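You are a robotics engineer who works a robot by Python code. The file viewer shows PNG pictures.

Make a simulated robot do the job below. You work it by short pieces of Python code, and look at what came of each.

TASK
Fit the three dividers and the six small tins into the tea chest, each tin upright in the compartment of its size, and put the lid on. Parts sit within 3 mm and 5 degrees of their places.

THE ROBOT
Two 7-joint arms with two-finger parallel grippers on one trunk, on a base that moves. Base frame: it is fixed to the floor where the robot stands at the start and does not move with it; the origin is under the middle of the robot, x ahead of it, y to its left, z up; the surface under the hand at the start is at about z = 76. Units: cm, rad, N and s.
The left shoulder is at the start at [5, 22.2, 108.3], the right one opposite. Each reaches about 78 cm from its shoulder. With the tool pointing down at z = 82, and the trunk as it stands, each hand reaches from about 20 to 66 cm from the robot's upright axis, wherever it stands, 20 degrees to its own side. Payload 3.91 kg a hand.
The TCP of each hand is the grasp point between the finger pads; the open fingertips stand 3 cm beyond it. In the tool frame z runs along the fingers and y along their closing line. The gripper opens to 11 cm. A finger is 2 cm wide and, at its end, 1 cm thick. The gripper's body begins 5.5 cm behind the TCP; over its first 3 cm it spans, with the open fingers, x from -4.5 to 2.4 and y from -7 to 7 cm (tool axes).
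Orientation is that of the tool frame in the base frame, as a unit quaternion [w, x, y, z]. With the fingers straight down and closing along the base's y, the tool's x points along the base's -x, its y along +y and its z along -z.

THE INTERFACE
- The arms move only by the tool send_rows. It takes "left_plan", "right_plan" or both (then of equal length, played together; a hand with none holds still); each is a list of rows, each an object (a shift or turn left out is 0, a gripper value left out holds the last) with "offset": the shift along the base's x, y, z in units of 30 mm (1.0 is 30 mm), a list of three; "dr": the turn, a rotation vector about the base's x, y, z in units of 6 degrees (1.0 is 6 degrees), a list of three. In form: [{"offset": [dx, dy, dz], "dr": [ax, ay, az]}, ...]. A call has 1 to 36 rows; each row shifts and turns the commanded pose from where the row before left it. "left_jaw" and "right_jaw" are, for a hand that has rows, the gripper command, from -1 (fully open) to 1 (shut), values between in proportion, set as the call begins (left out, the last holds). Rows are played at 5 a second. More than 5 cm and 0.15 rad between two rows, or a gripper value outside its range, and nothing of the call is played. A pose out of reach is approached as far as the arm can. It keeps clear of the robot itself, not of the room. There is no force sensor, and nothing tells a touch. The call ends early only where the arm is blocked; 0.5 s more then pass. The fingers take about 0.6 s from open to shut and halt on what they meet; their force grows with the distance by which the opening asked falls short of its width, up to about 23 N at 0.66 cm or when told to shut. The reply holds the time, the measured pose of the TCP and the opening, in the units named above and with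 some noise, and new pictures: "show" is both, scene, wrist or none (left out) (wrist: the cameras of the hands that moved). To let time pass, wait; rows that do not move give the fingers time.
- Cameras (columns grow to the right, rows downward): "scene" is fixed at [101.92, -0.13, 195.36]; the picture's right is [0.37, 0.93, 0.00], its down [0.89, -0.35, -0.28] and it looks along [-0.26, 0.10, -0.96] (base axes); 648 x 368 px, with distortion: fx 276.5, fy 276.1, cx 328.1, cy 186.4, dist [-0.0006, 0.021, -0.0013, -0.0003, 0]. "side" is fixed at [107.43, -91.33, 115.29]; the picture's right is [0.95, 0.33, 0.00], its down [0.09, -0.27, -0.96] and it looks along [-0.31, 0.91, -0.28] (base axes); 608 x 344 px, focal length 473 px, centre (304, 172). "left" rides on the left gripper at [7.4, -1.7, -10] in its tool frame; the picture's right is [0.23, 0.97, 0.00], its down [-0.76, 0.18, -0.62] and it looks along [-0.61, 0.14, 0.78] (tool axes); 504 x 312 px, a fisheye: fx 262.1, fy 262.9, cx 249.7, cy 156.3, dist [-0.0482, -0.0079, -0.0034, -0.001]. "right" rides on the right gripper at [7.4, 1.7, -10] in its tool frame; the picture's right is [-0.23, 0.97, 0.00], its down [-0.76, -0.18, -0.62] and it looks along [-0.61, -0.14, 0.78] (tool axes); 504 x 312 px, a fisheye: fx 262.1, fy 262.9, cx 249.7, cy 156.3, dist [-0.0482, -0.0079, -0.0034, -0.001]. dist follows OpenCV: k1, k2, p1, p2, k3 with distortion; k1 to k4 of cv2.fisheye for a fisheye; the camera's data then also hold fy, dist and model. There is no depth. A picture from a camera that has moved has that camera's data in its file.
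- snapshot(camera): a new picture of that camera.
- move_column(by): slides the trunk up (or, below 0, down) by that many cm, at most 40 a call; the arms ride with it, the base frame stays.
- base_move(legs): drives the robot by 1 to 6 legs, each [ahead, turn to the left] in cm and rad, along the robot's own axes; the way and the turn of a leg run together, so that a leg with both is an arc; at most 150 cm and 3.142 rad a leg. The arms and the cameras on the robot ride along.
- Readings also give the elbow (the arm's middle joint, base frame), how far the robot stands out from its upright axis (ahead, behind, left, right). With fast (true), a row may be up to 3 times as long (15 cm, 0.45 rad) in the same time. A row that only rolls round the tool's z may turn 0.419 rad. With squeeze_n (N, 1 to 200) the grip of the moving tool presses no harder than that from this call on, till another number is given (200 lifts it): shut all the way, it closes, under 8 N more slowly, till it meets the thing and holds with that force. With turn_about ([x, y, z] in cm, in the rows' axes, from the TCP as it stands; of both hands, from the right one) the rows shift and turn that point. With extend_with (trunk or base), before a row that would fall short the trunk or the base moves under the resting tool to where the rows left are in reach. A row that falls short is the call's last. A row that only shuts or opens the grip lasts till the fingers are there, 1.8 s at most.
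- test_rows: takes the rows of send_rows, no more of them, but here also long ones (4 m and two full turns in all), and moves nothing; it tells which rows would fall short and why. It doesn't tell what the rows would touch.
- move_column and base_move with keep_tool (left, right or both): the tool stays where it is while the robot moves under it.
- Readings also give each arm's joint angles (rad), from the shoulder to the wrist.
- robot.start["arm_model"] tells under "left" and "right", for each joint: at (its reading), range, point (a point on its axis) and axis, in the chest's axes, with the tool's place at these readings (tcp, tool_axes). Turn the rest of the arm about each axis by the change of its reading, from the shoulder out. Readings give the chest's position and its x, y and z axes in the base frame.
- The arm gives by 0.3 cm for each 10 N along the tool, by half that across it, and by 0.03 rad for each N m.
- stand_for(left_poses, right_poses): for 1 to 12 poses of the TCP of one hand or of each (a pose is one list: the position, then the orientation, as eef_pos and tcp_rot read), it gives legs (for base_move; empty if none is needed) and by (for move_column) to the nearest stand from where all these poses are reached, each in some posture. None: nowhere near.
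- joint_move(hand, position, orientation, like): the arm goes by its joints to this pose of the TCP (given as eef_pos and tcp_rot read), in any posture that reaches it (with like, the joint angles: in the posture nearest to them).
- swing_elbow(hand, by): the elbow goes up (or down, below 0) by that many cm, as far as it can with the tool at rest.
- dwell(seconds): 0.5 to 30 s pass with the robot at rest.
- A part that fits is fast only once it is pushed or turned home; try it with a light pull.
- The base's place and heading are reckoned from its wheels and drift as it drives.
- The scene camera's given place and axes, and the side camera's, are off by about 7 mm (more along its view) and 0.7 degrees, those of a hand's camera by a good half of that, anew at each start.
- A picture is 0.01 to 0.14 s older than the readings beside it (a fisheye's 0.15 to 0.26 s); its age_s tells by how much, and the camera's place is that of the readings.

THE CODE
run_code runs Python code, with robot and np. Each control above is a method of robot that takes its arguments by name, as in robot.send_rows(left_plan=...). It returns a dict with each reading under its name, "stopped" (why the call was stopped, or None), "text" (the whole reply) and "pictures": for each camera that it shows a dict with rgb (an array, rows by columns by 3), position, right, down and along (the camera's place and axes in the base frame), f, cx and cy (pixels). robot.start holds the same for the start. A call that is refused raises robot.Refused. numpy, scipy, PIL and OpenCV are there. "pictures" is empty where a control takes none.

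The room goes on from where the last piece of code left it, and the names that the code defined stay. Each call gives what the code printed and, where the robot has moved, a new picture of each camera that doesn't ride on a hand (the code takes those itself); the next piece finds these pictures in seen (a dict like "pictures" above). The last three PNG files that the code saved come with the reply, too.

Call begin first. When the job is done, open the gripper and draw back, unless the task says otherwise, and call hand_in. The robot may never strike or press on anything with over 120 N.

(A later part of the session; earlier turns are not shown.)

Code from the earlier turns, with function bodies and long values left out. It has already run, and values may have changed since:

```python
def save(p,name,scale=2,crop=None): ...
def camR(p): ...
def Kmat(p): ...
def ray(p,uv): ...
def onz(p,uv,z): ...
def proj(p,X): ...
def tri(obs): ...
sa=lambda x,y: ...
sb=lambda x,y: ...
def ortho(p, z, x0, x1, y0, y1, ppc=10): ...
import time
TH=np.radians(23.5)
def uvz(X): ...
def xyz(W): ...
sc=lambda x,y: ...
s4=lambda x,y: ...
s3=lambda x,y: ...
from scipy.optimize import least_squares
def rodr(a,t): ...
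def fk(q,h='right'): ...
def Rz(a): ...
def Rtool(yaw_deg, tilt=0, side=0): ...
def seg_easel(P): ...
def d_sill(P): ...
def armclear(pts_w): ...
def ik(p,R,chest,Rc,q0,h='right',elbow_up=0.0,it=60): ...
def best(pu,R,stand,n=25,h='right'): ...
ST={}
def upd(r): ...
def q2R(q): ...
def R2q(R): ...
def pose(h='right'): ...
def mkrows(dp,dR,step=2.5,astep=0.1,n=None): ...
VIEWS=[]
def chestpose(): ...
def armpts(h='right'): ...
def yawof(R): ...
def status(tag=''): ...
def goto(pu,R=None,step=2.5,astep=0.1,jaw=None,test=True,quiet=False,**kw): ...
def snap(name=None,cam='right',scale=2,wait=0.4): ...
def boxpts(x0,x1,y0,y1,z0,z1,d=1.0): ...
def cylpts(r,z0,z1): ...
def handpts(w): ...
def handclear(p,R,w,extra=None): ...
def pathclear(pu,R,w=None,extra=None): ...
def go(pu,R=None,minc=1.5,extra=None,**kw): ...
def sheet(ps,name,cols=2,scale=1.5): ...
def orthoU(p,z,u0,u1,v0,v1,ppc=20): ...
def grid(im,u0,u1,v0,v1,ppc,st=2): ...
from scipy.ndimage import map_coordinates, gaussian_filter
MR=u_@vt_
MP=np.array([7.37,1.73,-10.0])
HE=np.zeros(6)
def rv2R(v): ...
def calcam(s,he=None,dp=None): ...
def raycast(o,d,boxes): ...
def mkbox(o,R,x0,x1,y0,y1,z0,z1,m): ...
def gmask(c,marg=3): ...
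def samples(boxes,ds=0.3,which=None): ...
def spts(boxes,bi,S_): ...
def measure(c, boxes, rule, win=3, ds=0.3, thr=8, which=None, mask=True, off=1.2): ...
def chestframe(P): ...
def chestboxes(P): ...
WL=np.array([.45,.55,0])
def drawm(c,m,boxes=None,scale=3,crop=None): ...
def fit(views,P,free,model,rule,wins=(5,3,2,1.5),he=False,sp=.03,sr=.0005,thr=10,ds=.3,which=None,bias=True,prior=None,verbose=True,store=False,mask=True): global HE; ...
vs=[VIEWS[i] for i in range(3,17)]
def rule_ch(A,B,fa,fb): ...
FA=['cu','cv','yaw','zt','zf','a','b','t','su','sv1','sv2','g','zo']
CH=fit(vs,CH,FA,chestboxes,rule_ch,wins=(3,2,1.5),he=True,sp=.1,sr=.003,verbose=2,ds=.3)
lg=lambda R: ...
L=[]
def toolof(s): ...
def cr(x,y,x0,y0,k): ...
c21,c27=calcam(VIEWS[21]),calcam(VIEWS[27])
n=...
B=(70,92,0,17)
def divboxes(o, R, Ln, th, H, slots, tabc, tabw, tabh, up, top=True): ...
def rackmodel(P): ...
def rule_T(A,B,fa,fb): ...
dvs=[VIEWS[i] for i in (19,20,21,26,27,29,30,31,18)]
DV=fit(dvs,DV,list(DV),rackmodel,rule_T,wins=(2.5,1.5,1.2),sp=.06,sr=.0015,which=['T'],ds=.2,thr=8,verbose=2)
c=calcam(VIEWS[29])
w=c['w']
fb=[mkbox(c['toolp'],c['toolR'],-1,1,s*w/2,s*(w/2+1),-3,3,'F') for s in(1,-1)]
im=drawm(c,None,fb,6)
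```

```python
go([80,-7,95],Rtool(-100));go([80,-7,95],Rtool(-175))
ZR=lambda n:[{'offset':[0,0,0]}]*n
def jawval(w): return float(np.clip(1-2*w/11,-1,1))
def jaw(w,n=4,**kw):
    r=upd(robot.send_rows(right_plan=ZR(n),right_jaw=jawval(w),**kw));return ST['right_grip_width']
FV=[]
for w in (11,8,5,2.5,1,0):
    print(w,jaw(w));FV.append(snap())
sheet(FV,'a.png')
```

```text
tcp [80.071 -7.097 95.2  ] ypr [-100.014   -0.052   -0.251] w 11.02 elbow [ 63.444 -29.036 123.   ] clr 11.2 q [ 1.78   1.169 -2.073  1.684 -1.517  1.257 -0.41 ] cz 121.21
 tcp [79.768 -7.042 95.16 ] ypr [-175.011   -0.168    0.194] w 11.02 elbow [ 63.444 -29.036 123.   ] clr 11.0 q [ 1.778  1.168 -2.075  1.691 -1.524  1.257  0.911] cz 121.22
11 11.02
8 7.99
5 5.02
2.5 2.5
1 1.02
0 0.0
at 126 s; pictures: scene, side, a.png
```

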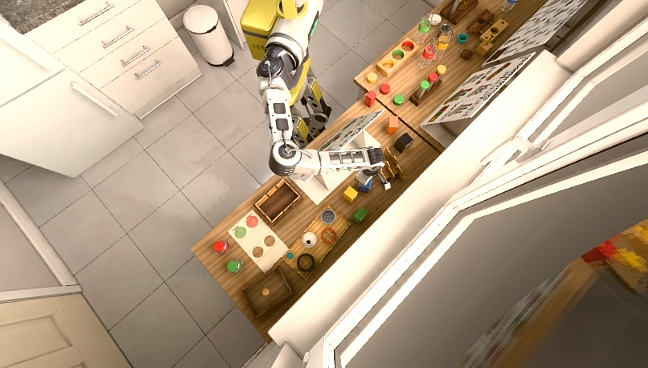

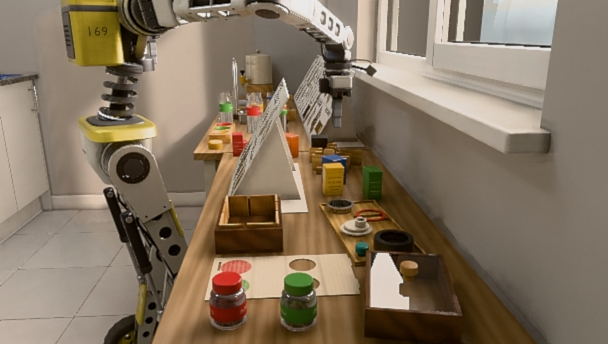

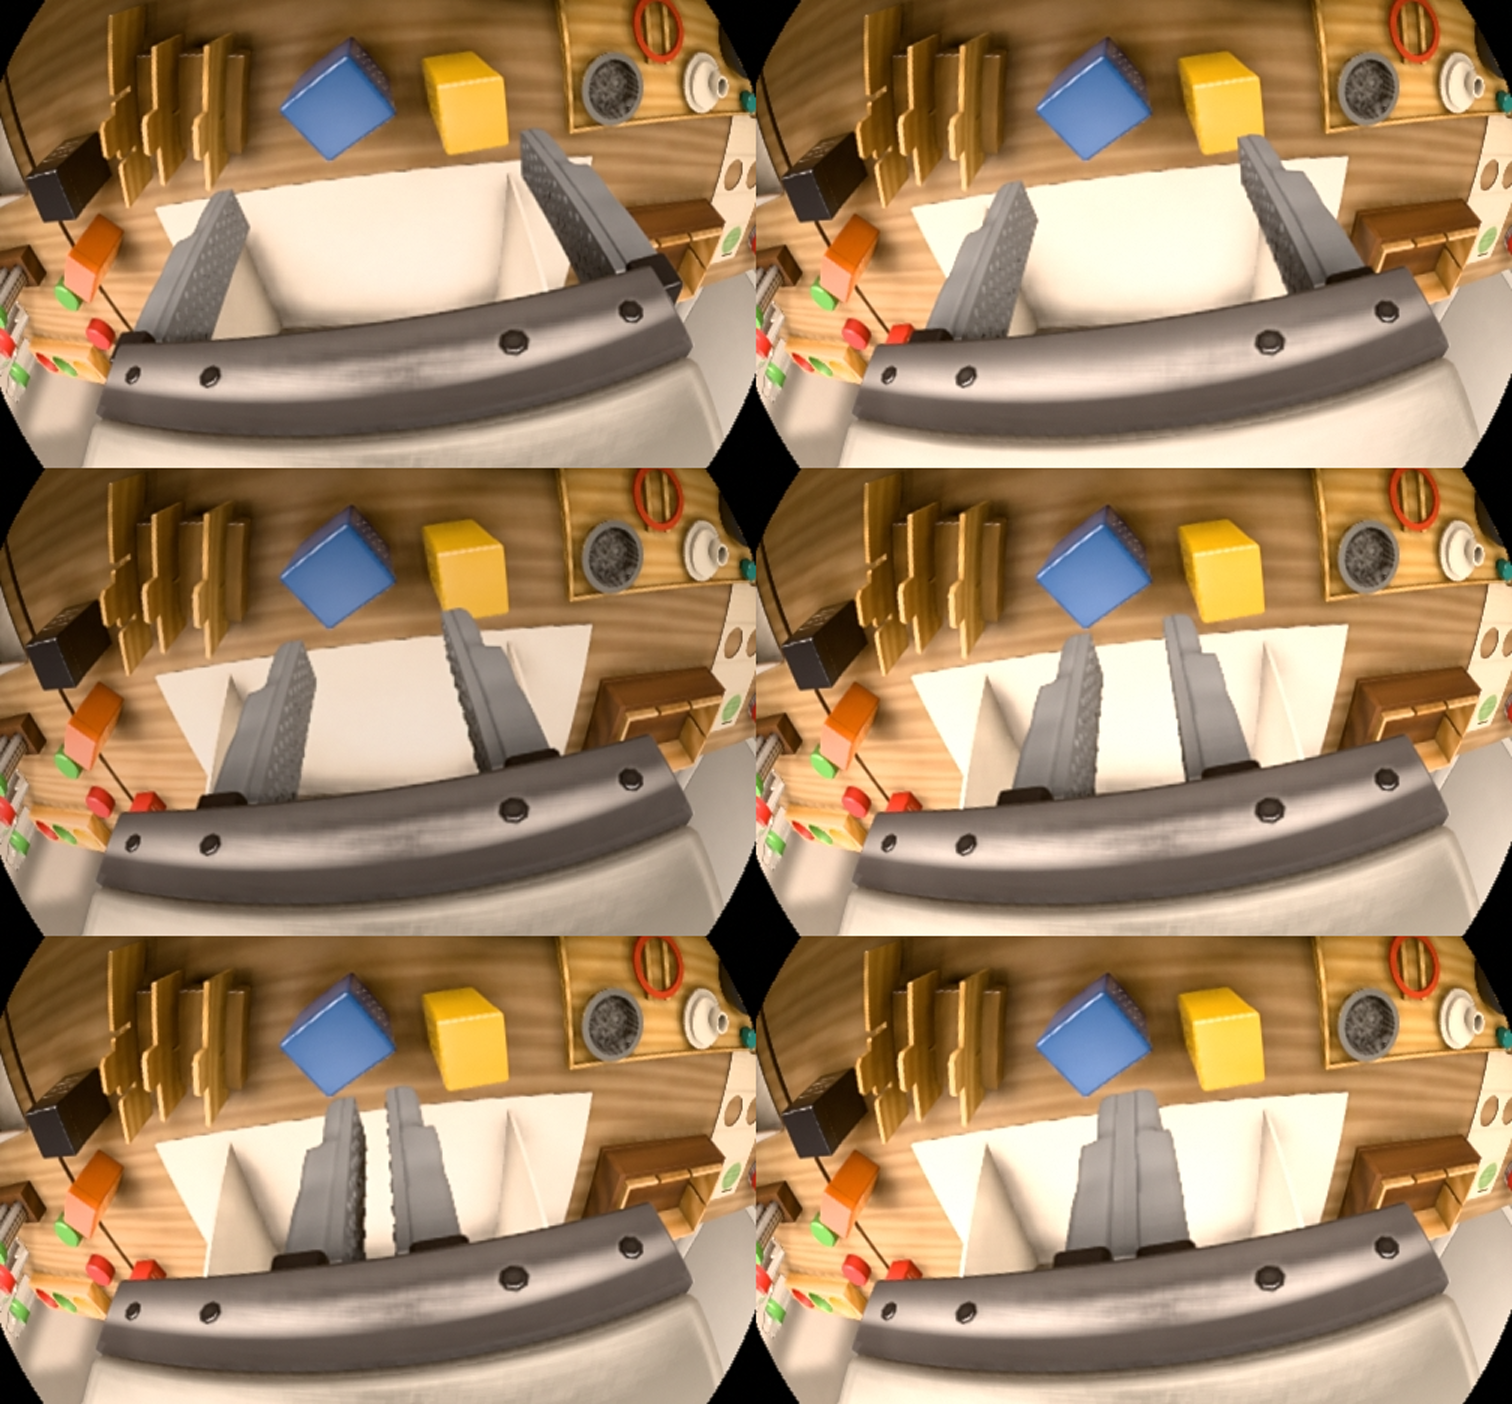

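```python
def fit2(groups,P,free,wins=(3,2,1.5),he=False,sp=.06,sr=.0012,prior=None,verbose=1,bias=None,nfev=10):
    # groups: list of (views, model(P,cam), rule, opts); each view gets its own pose correction (shared between groups)
    global HE
    P=dict(P);P0_=dict(P);h=HE.copy();prior=prior or {}
    allv=[];
    for g in groups:
        for s in g[0]:
            if not any(s is a for a in allv): allv.append(s)
    items=[(next(i for i,a in enumerate(allv) if a is s),gi) for gi,g in enumerate(groups) for s in g[0]]
    nv=len(allv);ng=len(groups);k=len(free);dps=np.zeros((nv,6));bb=np.array([g[3].get('bias',0.) for g in groups],float);b0=bb.copy();bs=np.array([g[3].get('bsd',.3) for g in groups])
    sg=np.r_[[sp]*3,[sr]*3]
    def unpack(x):
        Q=dict(P);Q.update(zip(free,x[:k]));return Q,(x[k:k+6] if he else h),x[k+6:k+6+ng],x[k+6+ng:].reshape(-1,6)
    for win in wins:
        M=[]
        for vi,gi in items:
            c=calcam(allv[vi],h,dps[vi]);o=groups[gi][3]
            M.append(measure(c,groups[gi][1](P,c),groups[gi][2],win,o.get('ds',.3),o.get('thr',10),o.get('which'),o.get('mask',True),o.get('off',1.2)))
        def errs(x):
            Q,hh,b,dp=unpack(x);E=[];cache={}
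            for (vi,gi),m in zip(items,M):
                if m is None: E.append(np.zeros(0));continue
                c=calcam(allv[vi],hh,dp[vi])
                if groups[gi][3].get('tool'): bx=groups[gi][1](Q,c)
                else:
                    if gi not in cache: cache[gi]=groups[gi][1](Q,c)
                    bx=cache[gi]
                E.append(((proj(c,spts(bx,m['bi'],m['S']))-m['uv'])*m['n']).sum(1)-b[gi]*m['pol'])
            return E
        wt=np.concatenate([np.full(0 if m is None else len(m['bi']),groups[gi][3].get('wt',1.)) for (vi,gi),m in zip(items,M)])
        def res(x):
            Q,hh,b,dp=unpack(x);e=np.concatenate(errs(x))
            return np.concatenate([np.sign(e)*np.sqrt(np.log1p((e/.4)**2))*.6*wt,(dp/sg).ravel(),x[k:k+6]/np.r_[[.4]*3,[.007]*3],(b-b0)/bs,[(Q[n]-(P0_[n] if prior.get(n,(None,))[0] is None else prior[n][0]))/prior.get(n,(0,3))[1] for n in free]])
        rowv=np.concatenate([np.full(0 if m is None else len(m['bi']),vi) for (vi,gi),m in zip(items,M)]+[np.repeat(np.arange(nv),6),np.full(6+ng+k,-1)])
        def jac(x):
            r0=res(x);J=np.zeros((len(r0),len(x)));eps=1e-5;n0=k+6+ng
            for j in range(n0):
                if not he and k<=j<k+6: J[len(r0)-k-ng-6+j-k,j]=1;continue
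                y=x.copy();y[j]+=eps;J[:,j]=(res(y)-r0)/eps
            for a in range(6):
                y=x.copy();y[n0+a::6]+=eps;d=(res(y)-r0)/eps;rr=np.where(rowv>=0)[0];J[rr,n0+rowv[rr]*6+a]=d[rr]
            return J
        x0=np.r_[[P[n] for n in free],h if he else np.zeros(6),bb,dps.ravel()]
        sol=least_squares(res,x0,jac,x_scale='jac',max_nfev=nfev)
        E=errs(sol.x);P,h,bb,dps=unpack(sol.x);h=np.array(h)
        if verbose>1 or(verbose and win==wins[-1]):
            print('win',win,[(sum(len(e) for e,it in zip(E,items) if it[1]==gi),round(float(np.median(np.abs(np.concatenate([e for e,it in zip(E,items) if it[1]==gi]+[[.2]])))),3)) for gi in range(ng)],'bias',bb)
    sd=np.sqrt(np.diag(np.linalg.pinv(sol.jac.T@sol.jac)))
    if verbose: print(' '.join('%s=%.3f(%.3f)'%(n,P[n],sd[i]) for i,n in enumerate(free)))
    if he: print('he',h*[1,1,1,57.3,57.3,57.3],sd[k:k+6]*[1,1,1,57.3,57.3,57.3]);HE=h
    fit2.dps=dps;fit2.M=M;fit2.items=items;fit2.cams=[calcam(s,h,d) for s,d in zip(allv,dps)];fit2.groups=groups;fit2.P=P
    return P
def showfit(vi,scale=4,crop=None):
    c=fit2.cams[vi];bx=[];uv=[]
    for (v_,gi),m in zip(fit2.items,fit2.M):
        if v_==vi:
            bx+=fit2.groups[gi][1](fit2.P,c)
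            if m is not None: uv.append(m['uv'])
    return drawm(c,dict(uv=np.vstack(uv)) if uv else None,bx,scale,crop)
def fingmodel(P,c):
    w=c['w']/2+P['fdy']
    return [mkbox(c['toolp'],c['toolR'],-P['fx'],P['fx'],s*w,s*(w+.7),-2.5,P['fz'],'F') for s in(1,-1)]+[mkbox(c['toolp'],c['toolR'],-1.2,1.2,s*(w+.6),s*(w+2),-6,3.2,'X') for s in(1,-1)]+[mkbox(c['toolp'],c['toolR'],-1.2,1.2,s*(w-.05),s*(w+2),-6,-2.4,'X') for s in(1,-1)]
def rule_F(A,B,fa,fb):
    if {A,B}=={'F','bg'}: return 'any'
nom=np.zeros((312,504),bool);nom[205:]=True
PP=dict(CH);PP.update(DV);PP.update(fx=1.,fz=3.,fdy=0.)
def chestflat(P,c=None):
    Q=dict(P);Q['zo']=P['zt']-.001;return chestboxes(Q)
t0=time.time()
G=[(vs,chestflat,rule_ch,dict(bias=.35,ds=.4)),(dvs,lambda P,c:rackmodel(P),rule_T,dict(which=['T'],ds=.3,thr=8,bias=.2,wt=.7)),(FV[:5],fingmodel,rule_F,dict(which=['F'],ds=.1,mask=nom,tool=True,thr=12,wt=.7))]
PP=fit2(G,PP,FA[:-1]+list(DV)+['fx','fz','fdy'],wins=(4,2,1.5),he=True,prior=dict(fx=(1,.05),fz=(3,.03),fdy=(0,.05)),verbose=2)
print(time.time()-t0)
n=len(fit2.cams)
sheet([showfit(i,4,(110,70,400,200)) for i in (n-5,n-3,n-2)],'a.png',1,1)
print(np.c_[uvz(fit2.dps[:,:3]),np.degrees(uvz(fit2.dps[:,3:]))].std(0))
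```

```text
Traceback (most recent call last):
  File "code26", line 72, in <module>
    PP=fit2(G,PP,FA[:-1]+list(DV)+['fx','fz','fdy'],wins=(4,2,1.5),he=True,prior=dict(fx=(1,.05),fz=(3,.03),fdy=(0,.05)),verbose=2)
  File "code26", line 19, in fit2
    M.append(measure(c,groups[gi][1](P,c),groups[gi][2],win,o.get('ds',.3),o.get('thr',10),o.get('which'),o.get('mask',True),o.get('off',1.2)))
             ~~~~~~~^^^^^^^^^^^^^^^^^^^^^^^^^^^^^^^^^^^^^^^^^^^^^^^^^^^^^^^^^^^^^^^^^^^^^^^^^^^^^^^^^^^^^^^^^^^^^^^^^^^^^^^^^^^^^^^^^^^^^^^^^^
  File "code16", line 62, in measure
    if mask and 'toolp' in c:
       ^^^^
ValueError: The truth value of an array with more than one element is ambiguous. Use a.any() or a.all()
at 126 s; pictures: none, as the robot has not moved
```

```python
def measure(c,boxes,rule,win=3,ds=0.3,thr=8,which=None,mask=True,off=1.2):
    bi,S_,ax=samples(boxes,ds,which);X=spts(boxes,bi,S_);T=np.array([boxes[i][1][:,a] for i,a in zip(bi,ax)])
    o=np.array(c['position']);d=X-o;dist=np.linalg.norm(d,axis=1)
    uv=proj(c,X);tg=proj(c,X+T*.02)-uv;ln=np.linalg.norm(tg,axis=1);tg/=np.maximum(ln,1e-9)[:,None];n=np.c_[-tg[:,1],tg[:,0]]
    Hh,Ww=c['rgb'].shape[:2]
    ok=(uv[:,0]>3)&(uv[:,0]<Ww-4)&(uv[:,1]>3)&(uv[:,1]<Hh-4)&(ln>.02*1.5)&(d@c['along']>0)
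    if mask is not False and 'toolp' in c:
        gm=gmask(c) if mask is True else mask;ok[ok]&=~gm[uv[ok,1].round().astype(int),uv[ok,0].round().astype(int)]
    tb,_,_=raycast(o,d/dist[:,None],boxes);ok&=tb>dist-.03
    bi,S_,uv,n=bi[ok],S_[ok],uv[ok],n[ok]
    if not len(bi): return None
    mats=[b[3] for b in boxes]+['bg']
    res=[raycast(o,ray(c,uv+n*k),boxes) for k in(-off,-.25,.25,off)]
    im=gaussian_filter(c['rgb'].astype(np.float32),(.5,.5,0))
    ts=np.arange(-win-1,win+1.01,.25);P=uv[:,None]+n[:,None]*ts[None,:,None]
    pr=np.stack([map_coordinates(im[...,k],[P[...,1],P[...,0]],order=3,mode='nearest') for k in range(3)],-1)
    gr=(pr[:,4:]-pr[:,:-4]);tt=ts[2:-2]
    out=[]
    for j in range(len(bi)):
        A,A2,B2,Bm=[mats[r[1][j]] for r in res]
        if A!=A2 or Bm!=B2: continue
        w=rule(A,Bm,res[1][2][j],res[2][2][j])
        if w is None: continue
        g=np.linalg.norm(gr[j],axis=1)/1.7 if isinstance(w,str) else gr[j]@w
        pk=np.where((g[1:-1]>g[:-2])&(g[1:-1]>=g[2:])&(g[1:-1]>thr))[0]+1
        if not len(pk): continue
        k=pk[np.argmax(g[pk]*np.exp(-.5*(tt[pk]/win)**2))]
        t=tt[k]+.25*.5*(g[k-1]-g[k+1])/(g[k-1]-2*g[k]+g[k+1])
        dl=gr[j,k]@np.array([.3,.59,.11])
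        out.append((j,t,g[k],np.clip(dl/25,-1,1)))
    if not out: return None
    out=np.array(out);j=out[:,0].astype(int)
    return dict(bi=bi[j],S=S_[j],uv=uv[j]+n[j]*out[:,1:2],n=n[j],g=out[:,2],pol=out[:,3])
t0=time.time()
PP=fit2(G,PP,FA[:-1]+list(DV)+['fx','fz','fdy'],wins=(4,2,1.5),he=True,prior=dict(fx=(1,.05),fz=(3,.03),fdy=(0,.05)),verbose=2)
print(time.time()-t0)
n=len(fit2.cams)
sheet([showfit(i,4,(110,70,400,200)) for i in (n-5,n-3,n-2)],'a.png',1,1)
print(np.c_[uvz(fit2.dps[:,:3]),np.degrees(uvz(fit2.dps[:,3:]))].std(0))
```

```text
win 4 [(5041, 0.156), (3912, 0.153), (618, 0.219)] bias [0.247 0.262 0.148]
win 2 [(4966, 0.15), (3813, 0.152), (606, 0.217)] bias [0.211 0.246 0.147]
win 1.5 [(4916, 0.146), (3834, 0.149), (611, 0.219)] bias [0.213 0.23  0.149]
cu=58.461(0.017) cv=-37.199(0.017) yaw=-0.002(0.001) zt=81.759(0.055) zf=77.120(0.065) a=5.092(0.012) b=7.723(0.018) t=0.366(0.011) su=-0.591(0.006) sv1=3.743(0.011) sv2=-1.535(0.007) g=0.582(0.012) Au=79.948(0.029) Av=4.372(0.023) Bu=81.159(0.028) Bv=8.164(0.023) Lu=82.381(0.033) Lv=11.956(0.027) Ay=-0.311(0.002) By=-0.311(0.002) Ly=-0.314(0.002) Ar=0.002(0.005) Br=0.000(0.005) Lr=0.004(0.005) z=81.606(0.062) Ls=10.812(0.041) Ll=16.097(0.061) th=0.376(0.017) tabh=1.783(0.012) tabw=3.195(0.028) tcs=-0.468(0.022) tcl=-1.256(0.034) s1=-3.733(0.036) s2=1.546(0.038) fx=0.961(0.013) fz=3.001(0.029) fdy=0.060(0.011)
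he [-0.163 -0.163  0.412 -0.406 -0.038 -0.2  ] [0.015 0.014 0.039 0.031 0.04  0.082]
45.28183078765869
[0.035 0.028 0.041 0.014 0.025 0.028]
at 126 s; pictures: a.png
```

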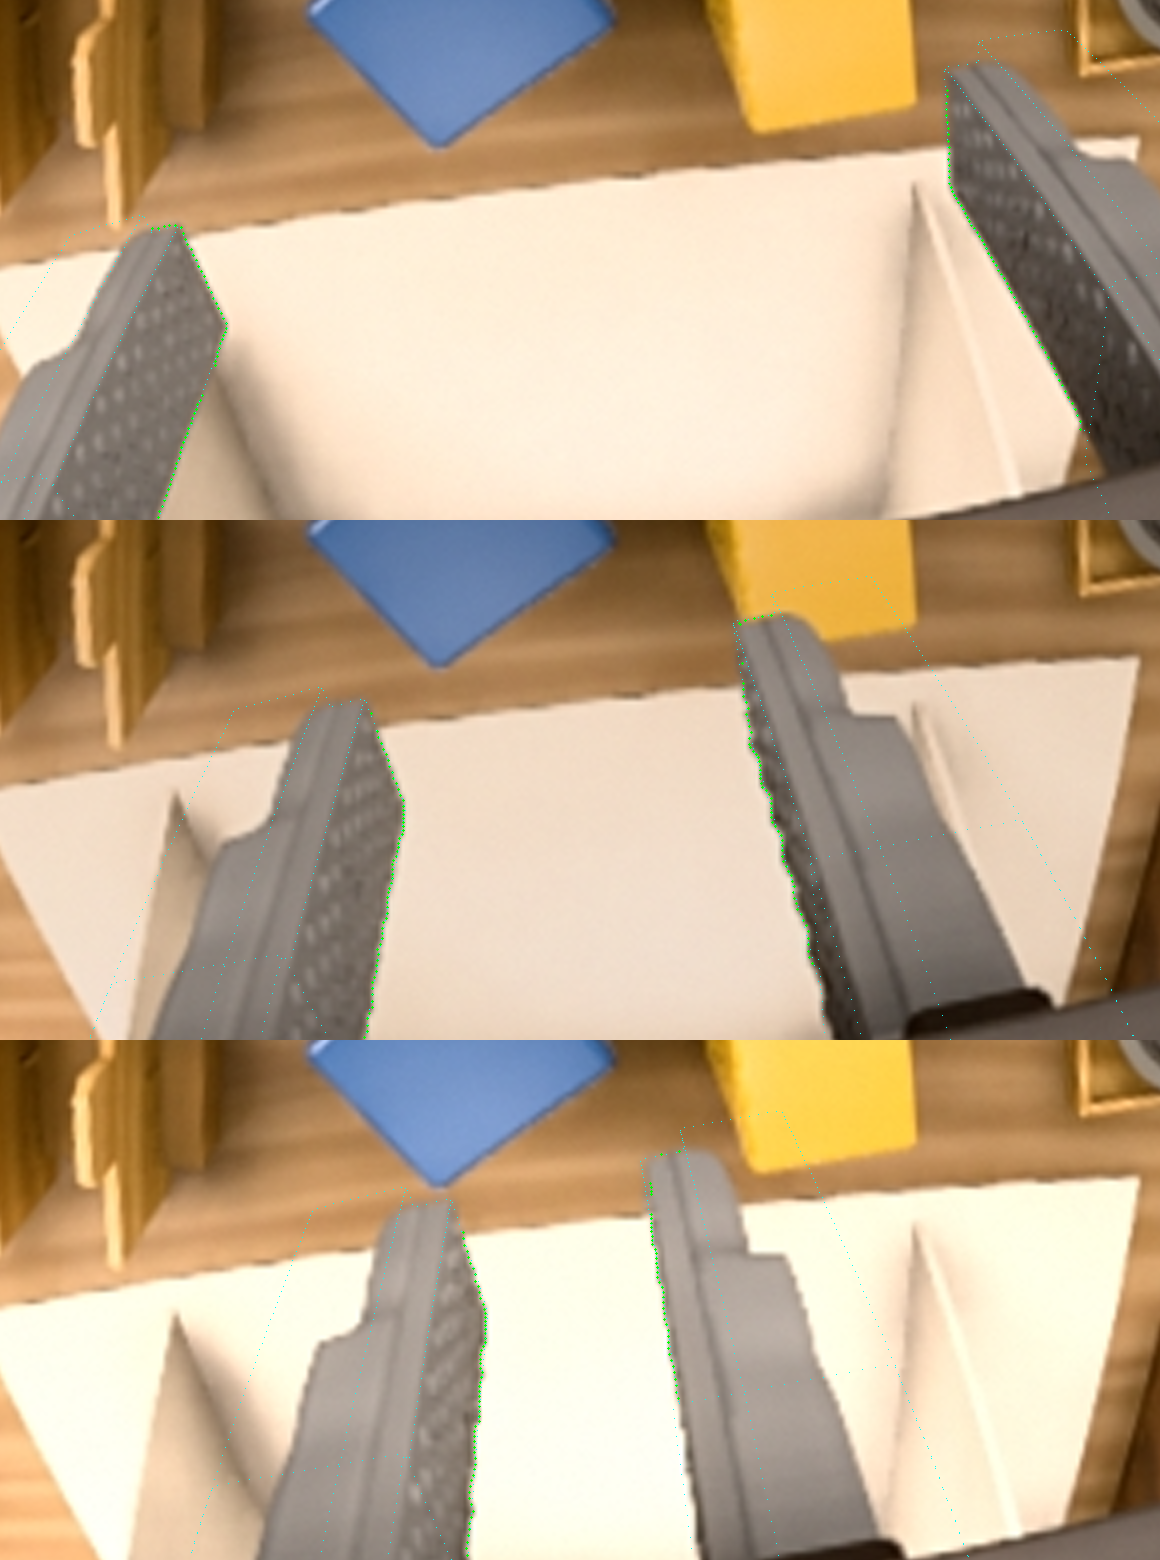

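```python
CH.update({k:PP[k] for k in FA[:-1]});DV.update({k:PP[k] for k in DV})
CH.update(a=5.1,b=7.74,t=.38,g=.6,su=-.6,sv1=3.75,sv2=-1.54,zo=CH['zt']-.75)
B=(72,94,-22,2)
a=[grid(orthoU(calcam(VIEWS[i]),83.6,*B,30),*B,30) for i in (22,31)]
B=(48,86,16,34)
b=[grid(orthoU(calcam(VIEWS[i]),83.6,*B,26),*B,26) for i in (27,28,18)]
sheet(a,'a.png',2,1);sheet(b,'b.png',3,1)
```

```text
at 126 s; pictures: a.png, b.png
```

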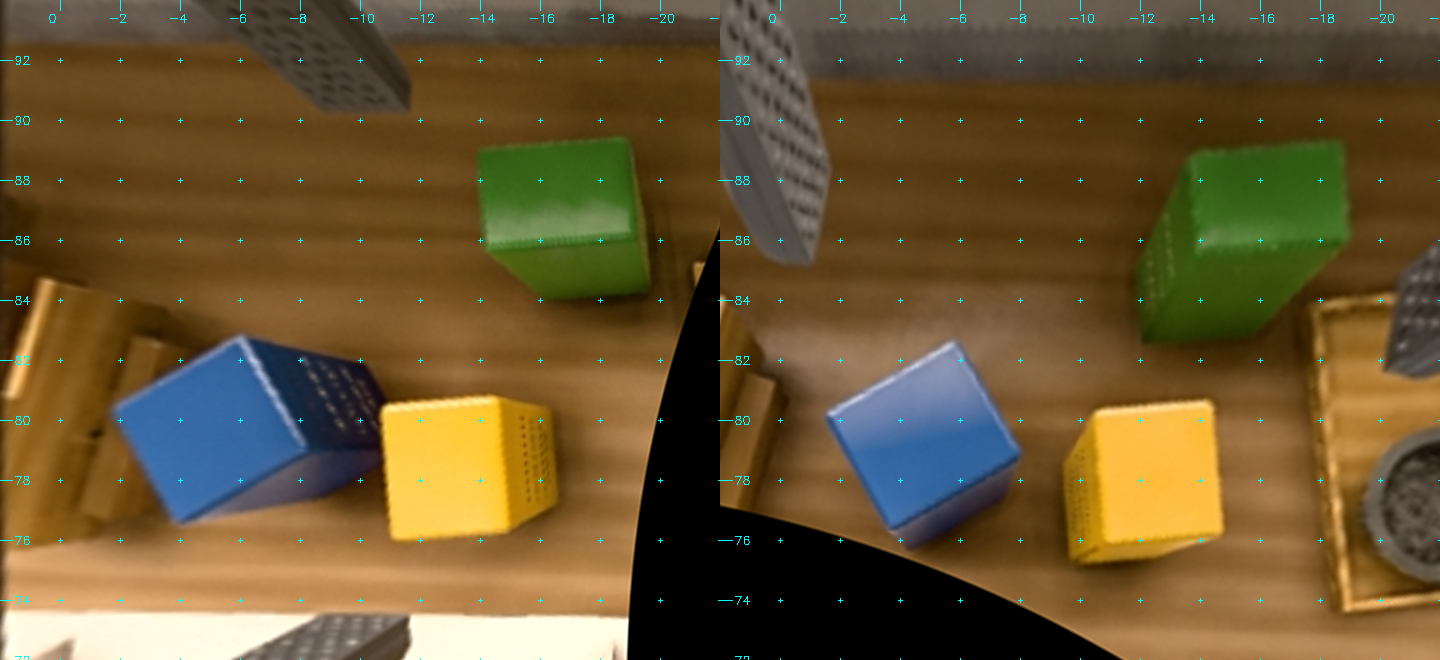

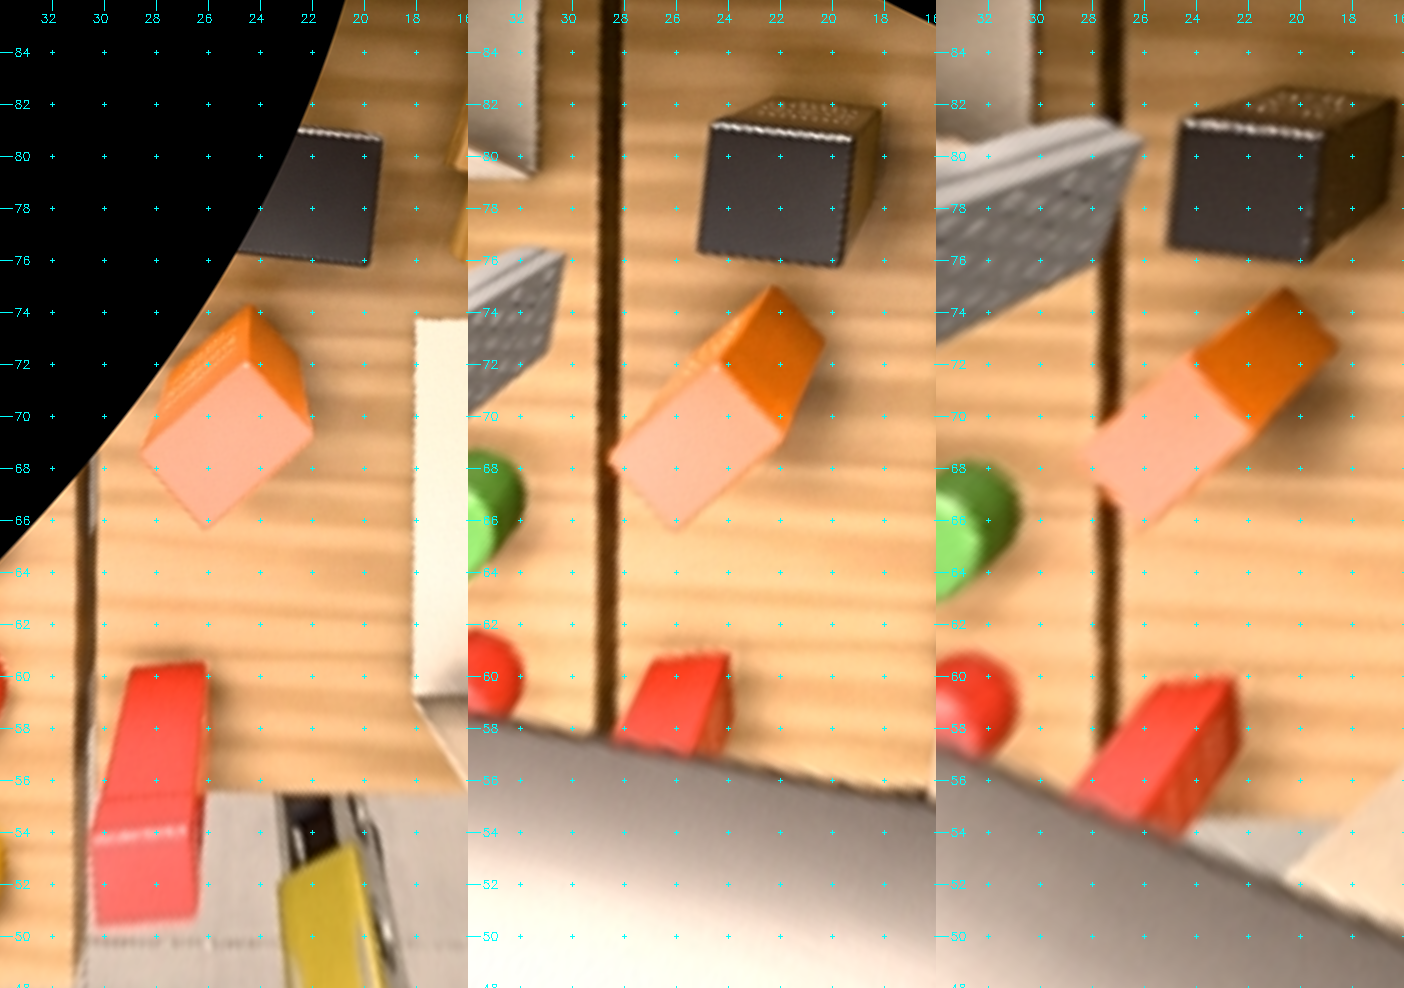

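```python
TIN=dict(yellow=dict(u=78.35,v=-12.65,y=.07,a=4.4,b=3.8),blue=dict(u=79.5,v=-4.85,y=.5,a=4.4,b=5.),green=dict(u=87.55,v=-16.4,y=.07,a=3.3,b=5.),black=dict(u=78.6,v=22.1,y=-.09,a=5.,b=5.5),orange=dict(u=68.9,v=25.2,y=.72,a=3.8,b=5.5),red=dict(u=52.3,v=28.3,y=.08,a=3.3,b=3.8))
def tinP(names): 
    P={n+'_'+k:v for n in names for k,v in TIN[n].items()};P.update(tz=83.8,t0=76.0);return P
def tinmodel(names):
    def f(P,c=None): return [mkbox(xyz([P[n+'_u'],P[n+'_v'],0]),Rz(TH+P[n+'_y']),-P[n+'_a']/2,P[n+'_a']/2,-P[n+'_b']/2,P[n+'_b']/2,P['t0'],P['tz'],n) for n in names]
    return f
def rule_any(A,B,fa,fb):
    if A!=B and 'X' not in (A,B): return 'any'
N3=['yellow','blue','green'];P=tinP(N3)
P=fit2([([VIEWS[i] for i in(1,17,21,22,23,24,25,31,32)],tinmodel(N3),rule_any,dict(thr=10,bias=.1))],P,list(P),wins=(4,2,1.5))
for n in N3: TIN[n].update({k:P[n+'_'+k] for k in TIN[n]})
sheet([showfit(i,3,(130,0,400,210)) for i in (3,4,6,7)],'a.png',2,1)
# hand width
c=calcam(VIEWS[2])
def toolray(c,uv): return (c['position']-c['toolp'])@c['toolR'],ray(c,uv)[0]@c['toolR']
for a,b in [((131/2,549/2),(923/2,465/2)),((160/2,459/2),(870/2,356/2)),((176/2,497/2),(842/2,413/2))]:
    o,d1=toolray(c,a);_,d2=toolray(c,b)
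    A=np.array([[d1[0],-d2[0]],[d1[2],-d2[2]],[d1[1],d2[1]]]);t=np.linalg.lstsq(A,[0,0,-2*o[1]],rcond=None)[0];print(o+d1*t[0],o+d2*t[1])
save(VIEWS[3],'b.png',3,(300,0,504,230));save(VIEWS[10],'c.png',3,(0,0,220,230))
```

```text
win 1.5 [(1868, 0.217)] bias [0.154]
yellow_u=78.303(0.023) yellow_v=-12.754(0.023) yellow_y=0.083(0.003) yellow_a=4.443(0.017) yellow_b=3.880(0.016) blue_u=79.591(0.022) blue_v=-4.806(0.023) blue_y=0.517(0.003) blue_a=4.458(0.014) blue_b=5.045(0.016) green_u=87.574(0.028) green_v=-16.531(0.030) green_y=0.081(0.005) green_a=3.479(0.020) green_b=5.057(0.029) tz=83.471(0.051) t0=76.046(0.073)
[ 2.076 -5.648 -7.289] [ 2.037  5.651 -7.388]
[ 2.097 -5.745 -5.376] [ 2.043  5.748 -5.446]
[ 2.219 -4.728 -6.27 ] [ 2.189  4.729 -6.319]
at 126 s; pictures: a.png, b.png, c.png
```

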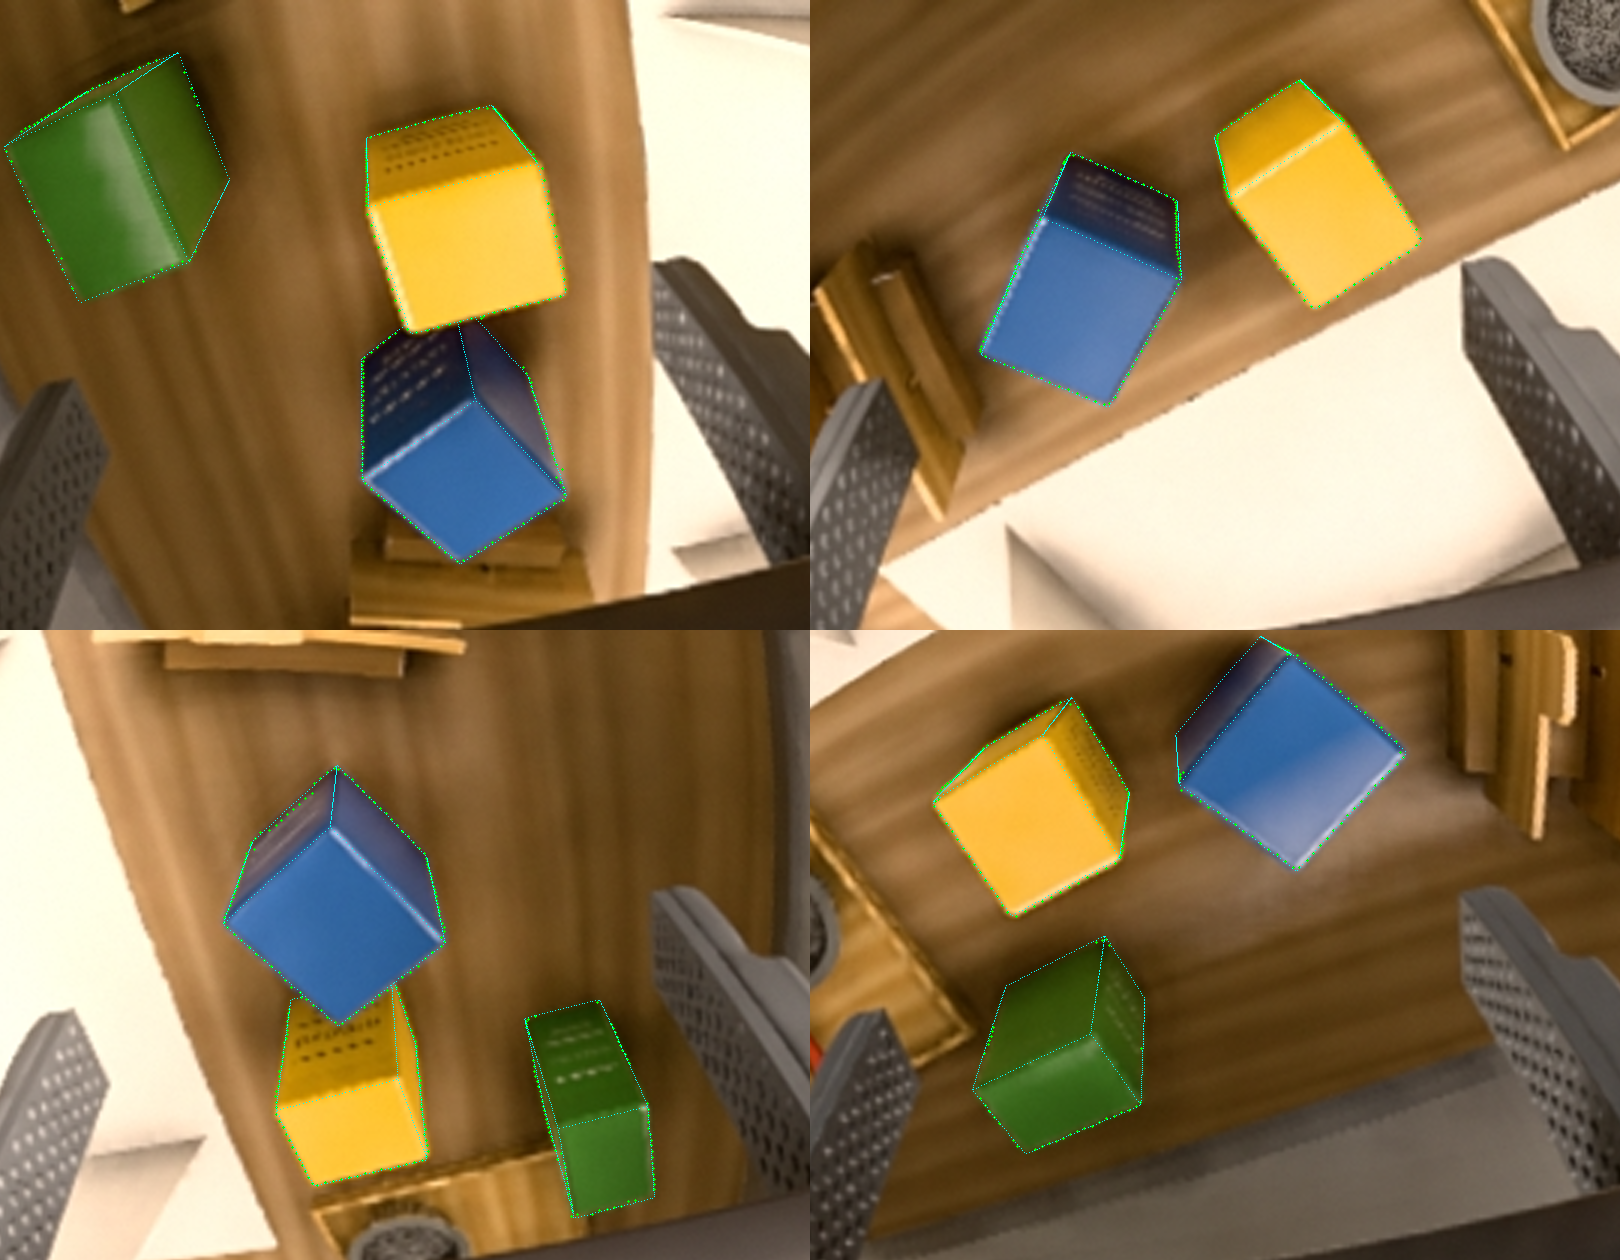

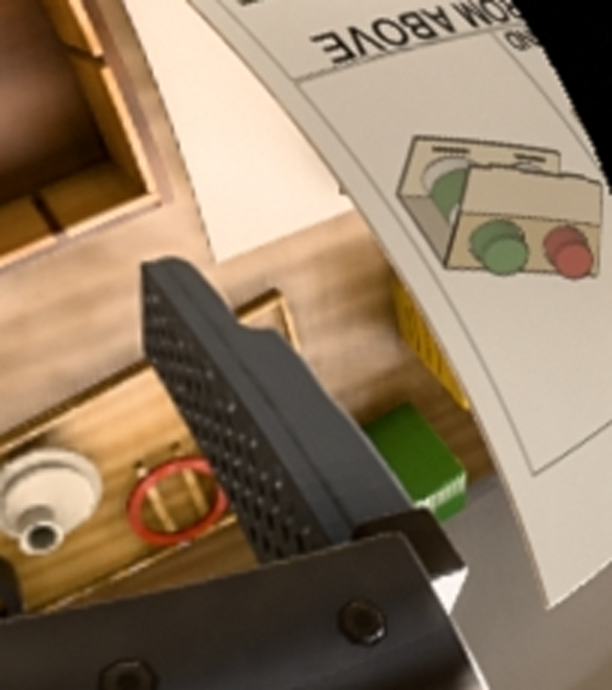

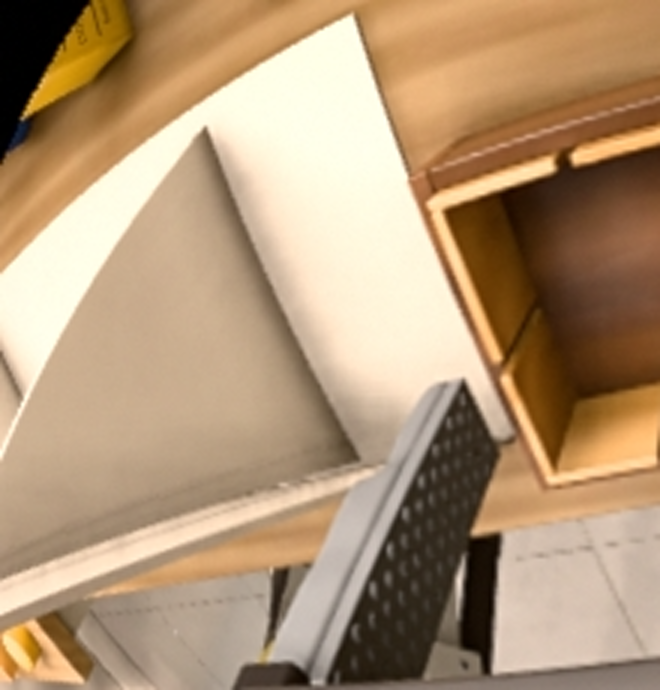

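```python
C=lambda i:calcam(VIEWS[i])
X,e=tri([(C(3),(300+550/3,607/3)),(C(2),(780/2,47/2)),(C(1),(172/2,176/2))]);print(uvz(X),e)
X,e=tri([(C(10),(513/3,438/3)),(C(5),cr(1190,8,130,0,5))]);print(uvz(X),e)
print(uvz(onz(C(10),(355/3,15/3),76.2)),uvz(onz(C(3),(300+217/3,262/3),76.2)))
def handpts(w):
    L=[boxpts(-2.4,2.4,-5.8,5.8,-10,-5.4),boxpts(-4.5,-2.4,-1.8,1.8,-9.8,-6),cylpts(3.3,-13.5,-10),cylpts(4.3,-22,-16),boxpts(6.2,9.6,0.2,3.2,-12.5,-9.3)]
    for s in(1,-1):
        a,b=sorted((s*w/2,s*(w/2+1)));L.append(boxpts(-1,1,a,b,0,3))
        a,b=sorted((s*w/2,s*(w/2+1.6)));L.append(boxpts(-1.2,1.2,a,b,-6,0))
    return np.vstack(L)
def tabpos(k):
    tc=DV['tcl'] if k=='L' else DV['tcs'];y=DV[k+'y']
    return np.array([DV[k+'u']+tc*np.cos(y),DV[k+'v']+tc*np.sin(y),DV['z']]),np.degrees(y)
tp,ty=tabpos('L');print(tp,ty)
jaw(2.0)
go([80,4,95],Rtool(-175));go([tp[0],tp[1],93],Rtool(ty-180));a=snap()
go([tp[0],tp[1],88],Rtool(ty-180));b=snap()
sheet([drawm(calcam(s),None,rackmodel(DV),3,(120,0,400,230)) for s in(a,b)],'a.png',2,1)
```

```text
[ 67.088 -25.725 102.336] [array([-0.4, -2. ]), array([ 0.9, -1.1]), array([-0.7,  2.2])]
[ 51.956 -25.977  76.678] [array([ 0.2, -0.1]), array([0.3, 0. ])]
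[ 70.755 -26.146  76.2  ] [ 71.282 -25.864  76.2  ]
[81.186 12.344 81.606] -17.981113543034866
 tcp [79.933  4.02  94.99 ] ypr [-174.899    0.028   -0.111] w 2.01 elbow [ 67.198 -20.353 123.64 ] clr 11.6 q [ 1.719  0.845 -2.03   1.557 -1.464  1.223  1.082] cz 121.27
 tcp [81.232 12.299 92.94 ] ypr [162.23    0.12   -0.109] w 2.01 elbow [ 68.837 -11.819 121.93 ] clr 10.9 q [ 1.618  0.562 -1.99   1.265 -1.408  1.206  1.477] cz 121.27
 tcp [81.259 12.287 87.85 ] ypr [162.23    0.12   -0.109] w 2.01 elbow [ 68.823 -10.646 118.98 ] clr 7.8 q [ 1.518  0.524 -2.004  1.19  -1.438  1.127  1.459] cz 121.27
at 132 s; pictures: scene, side, a.png
```

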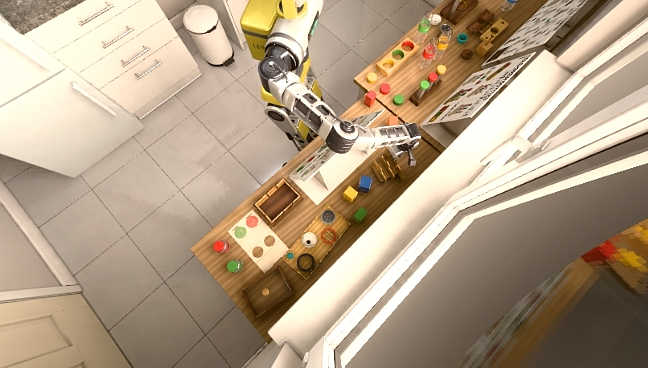

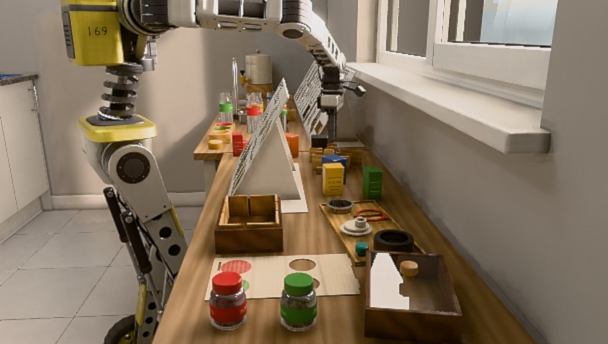

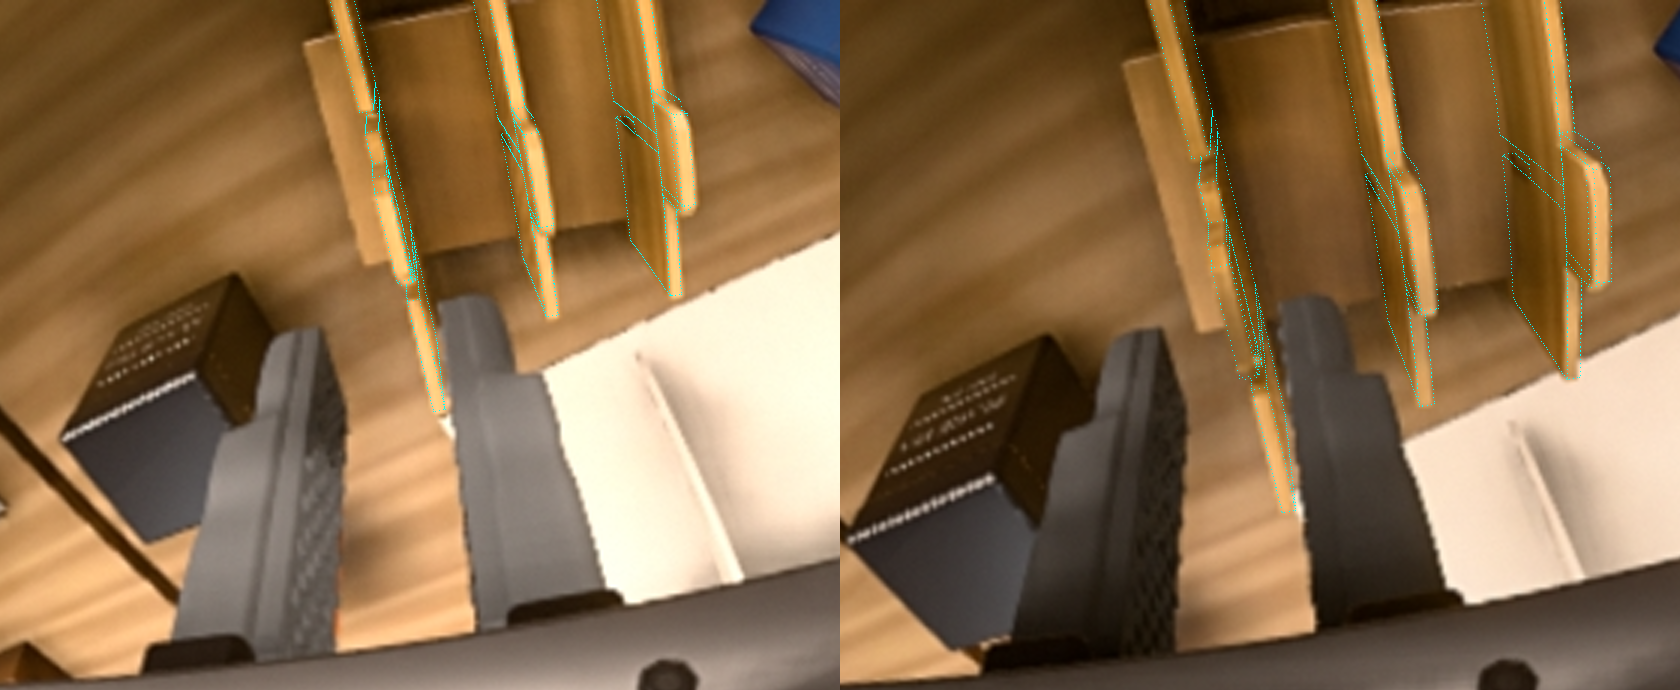

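```python
def vpose(model,rule,opts,P,wins=(2.5,1.5),s=None,verbose=1):
    s=s or snap();fit2([([s],model,rule,opts)],P,[],wins=wins,verbose=verbose,sp=.08)
    c=fit2.cams[0];s['dp']=None;return c['toolp'],c['toolR'],s
def rel(dpu,dR=None,step=2.0,astep=.08,n=None,quiet=True,**kw):
    rows=mkrows(xyz(dpu),np.eye(3) if dR is None else dR,step,astep,n)
    r=upd(robot.send_rows(right_plan=rows,**kw))
    if not quiet: status()
    if r['stopped']: raise Exception('stopped')
    return r
RO=dict(which=['T'],ds=.2,thr=8,bias=.22,bsd=.1)
y=np.radians(ty);gp=tp+np.array([np.cos(y),np.sin(y),0])*.4;gR=Rtool(ty-180)
p,R,s=vpose(lambda P,c:rackmodel(P),rule_T,RO,DV,s=b);print(uvz(p),yawof(R))
rel(np.r_[gp[:2],85.5]-uvz(p),gR@R.T)
p,R,s=vpose(lambda P,c:rackmodel(P),rule_T,RO,DV);print(uvz(p),yawof(R),gp);status()
a=showfit(0,3,(120,0,400,230))
rel(np.r_[gp[:2],83.2]-uvz(p),gR@R.T,step=1)
p,R,s=vpose(lambda P,c:rackmodel(P),rule_T,RO,DV);print(uvz(p),yawof(R),gp);status()
sheet([a,showfit(0,3,(120,0,400,230))],'a.png',2,1)
```

```text
win 1.5 [(471, 0.129)] bias [0.145]

[81.288 12.354 87.994] [162.175   0.009  -0.059]
win 1.5 [(487, 0.136)] bias [0.128]

[81.529 12.156 85.502] [161.651   0.063   0.006] [81.567 12.221 81.606]
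 tcp [81.535 12.145 85.55 ] ypr [161.658   0.114   0.005] w 2.01 elbow [ 68.66  -10.019 117.91 ] clr 6.6 q [ 1.477  0.494 -2.035  1.129 -1.421  1.075  1.438] cz 121.45
win 1.5 [(425, 0.136)] bias [0.166]

[81.466 12.287 83.249] [162.093   0.147  -0.021] [81.567 12.221 81.606]
 tcp [81.471 12.097 83.17 ] ypr [162.116   0.114   0.006] w 2.01 elbow [ 68.401  -8.783 116.63 ] clr 5.1 q [ 1.422  0.464 -2.035  1.066 -1.424  1.044  1.407] cz 121.45
at 135 s; pictures: scene, side, a.png
```

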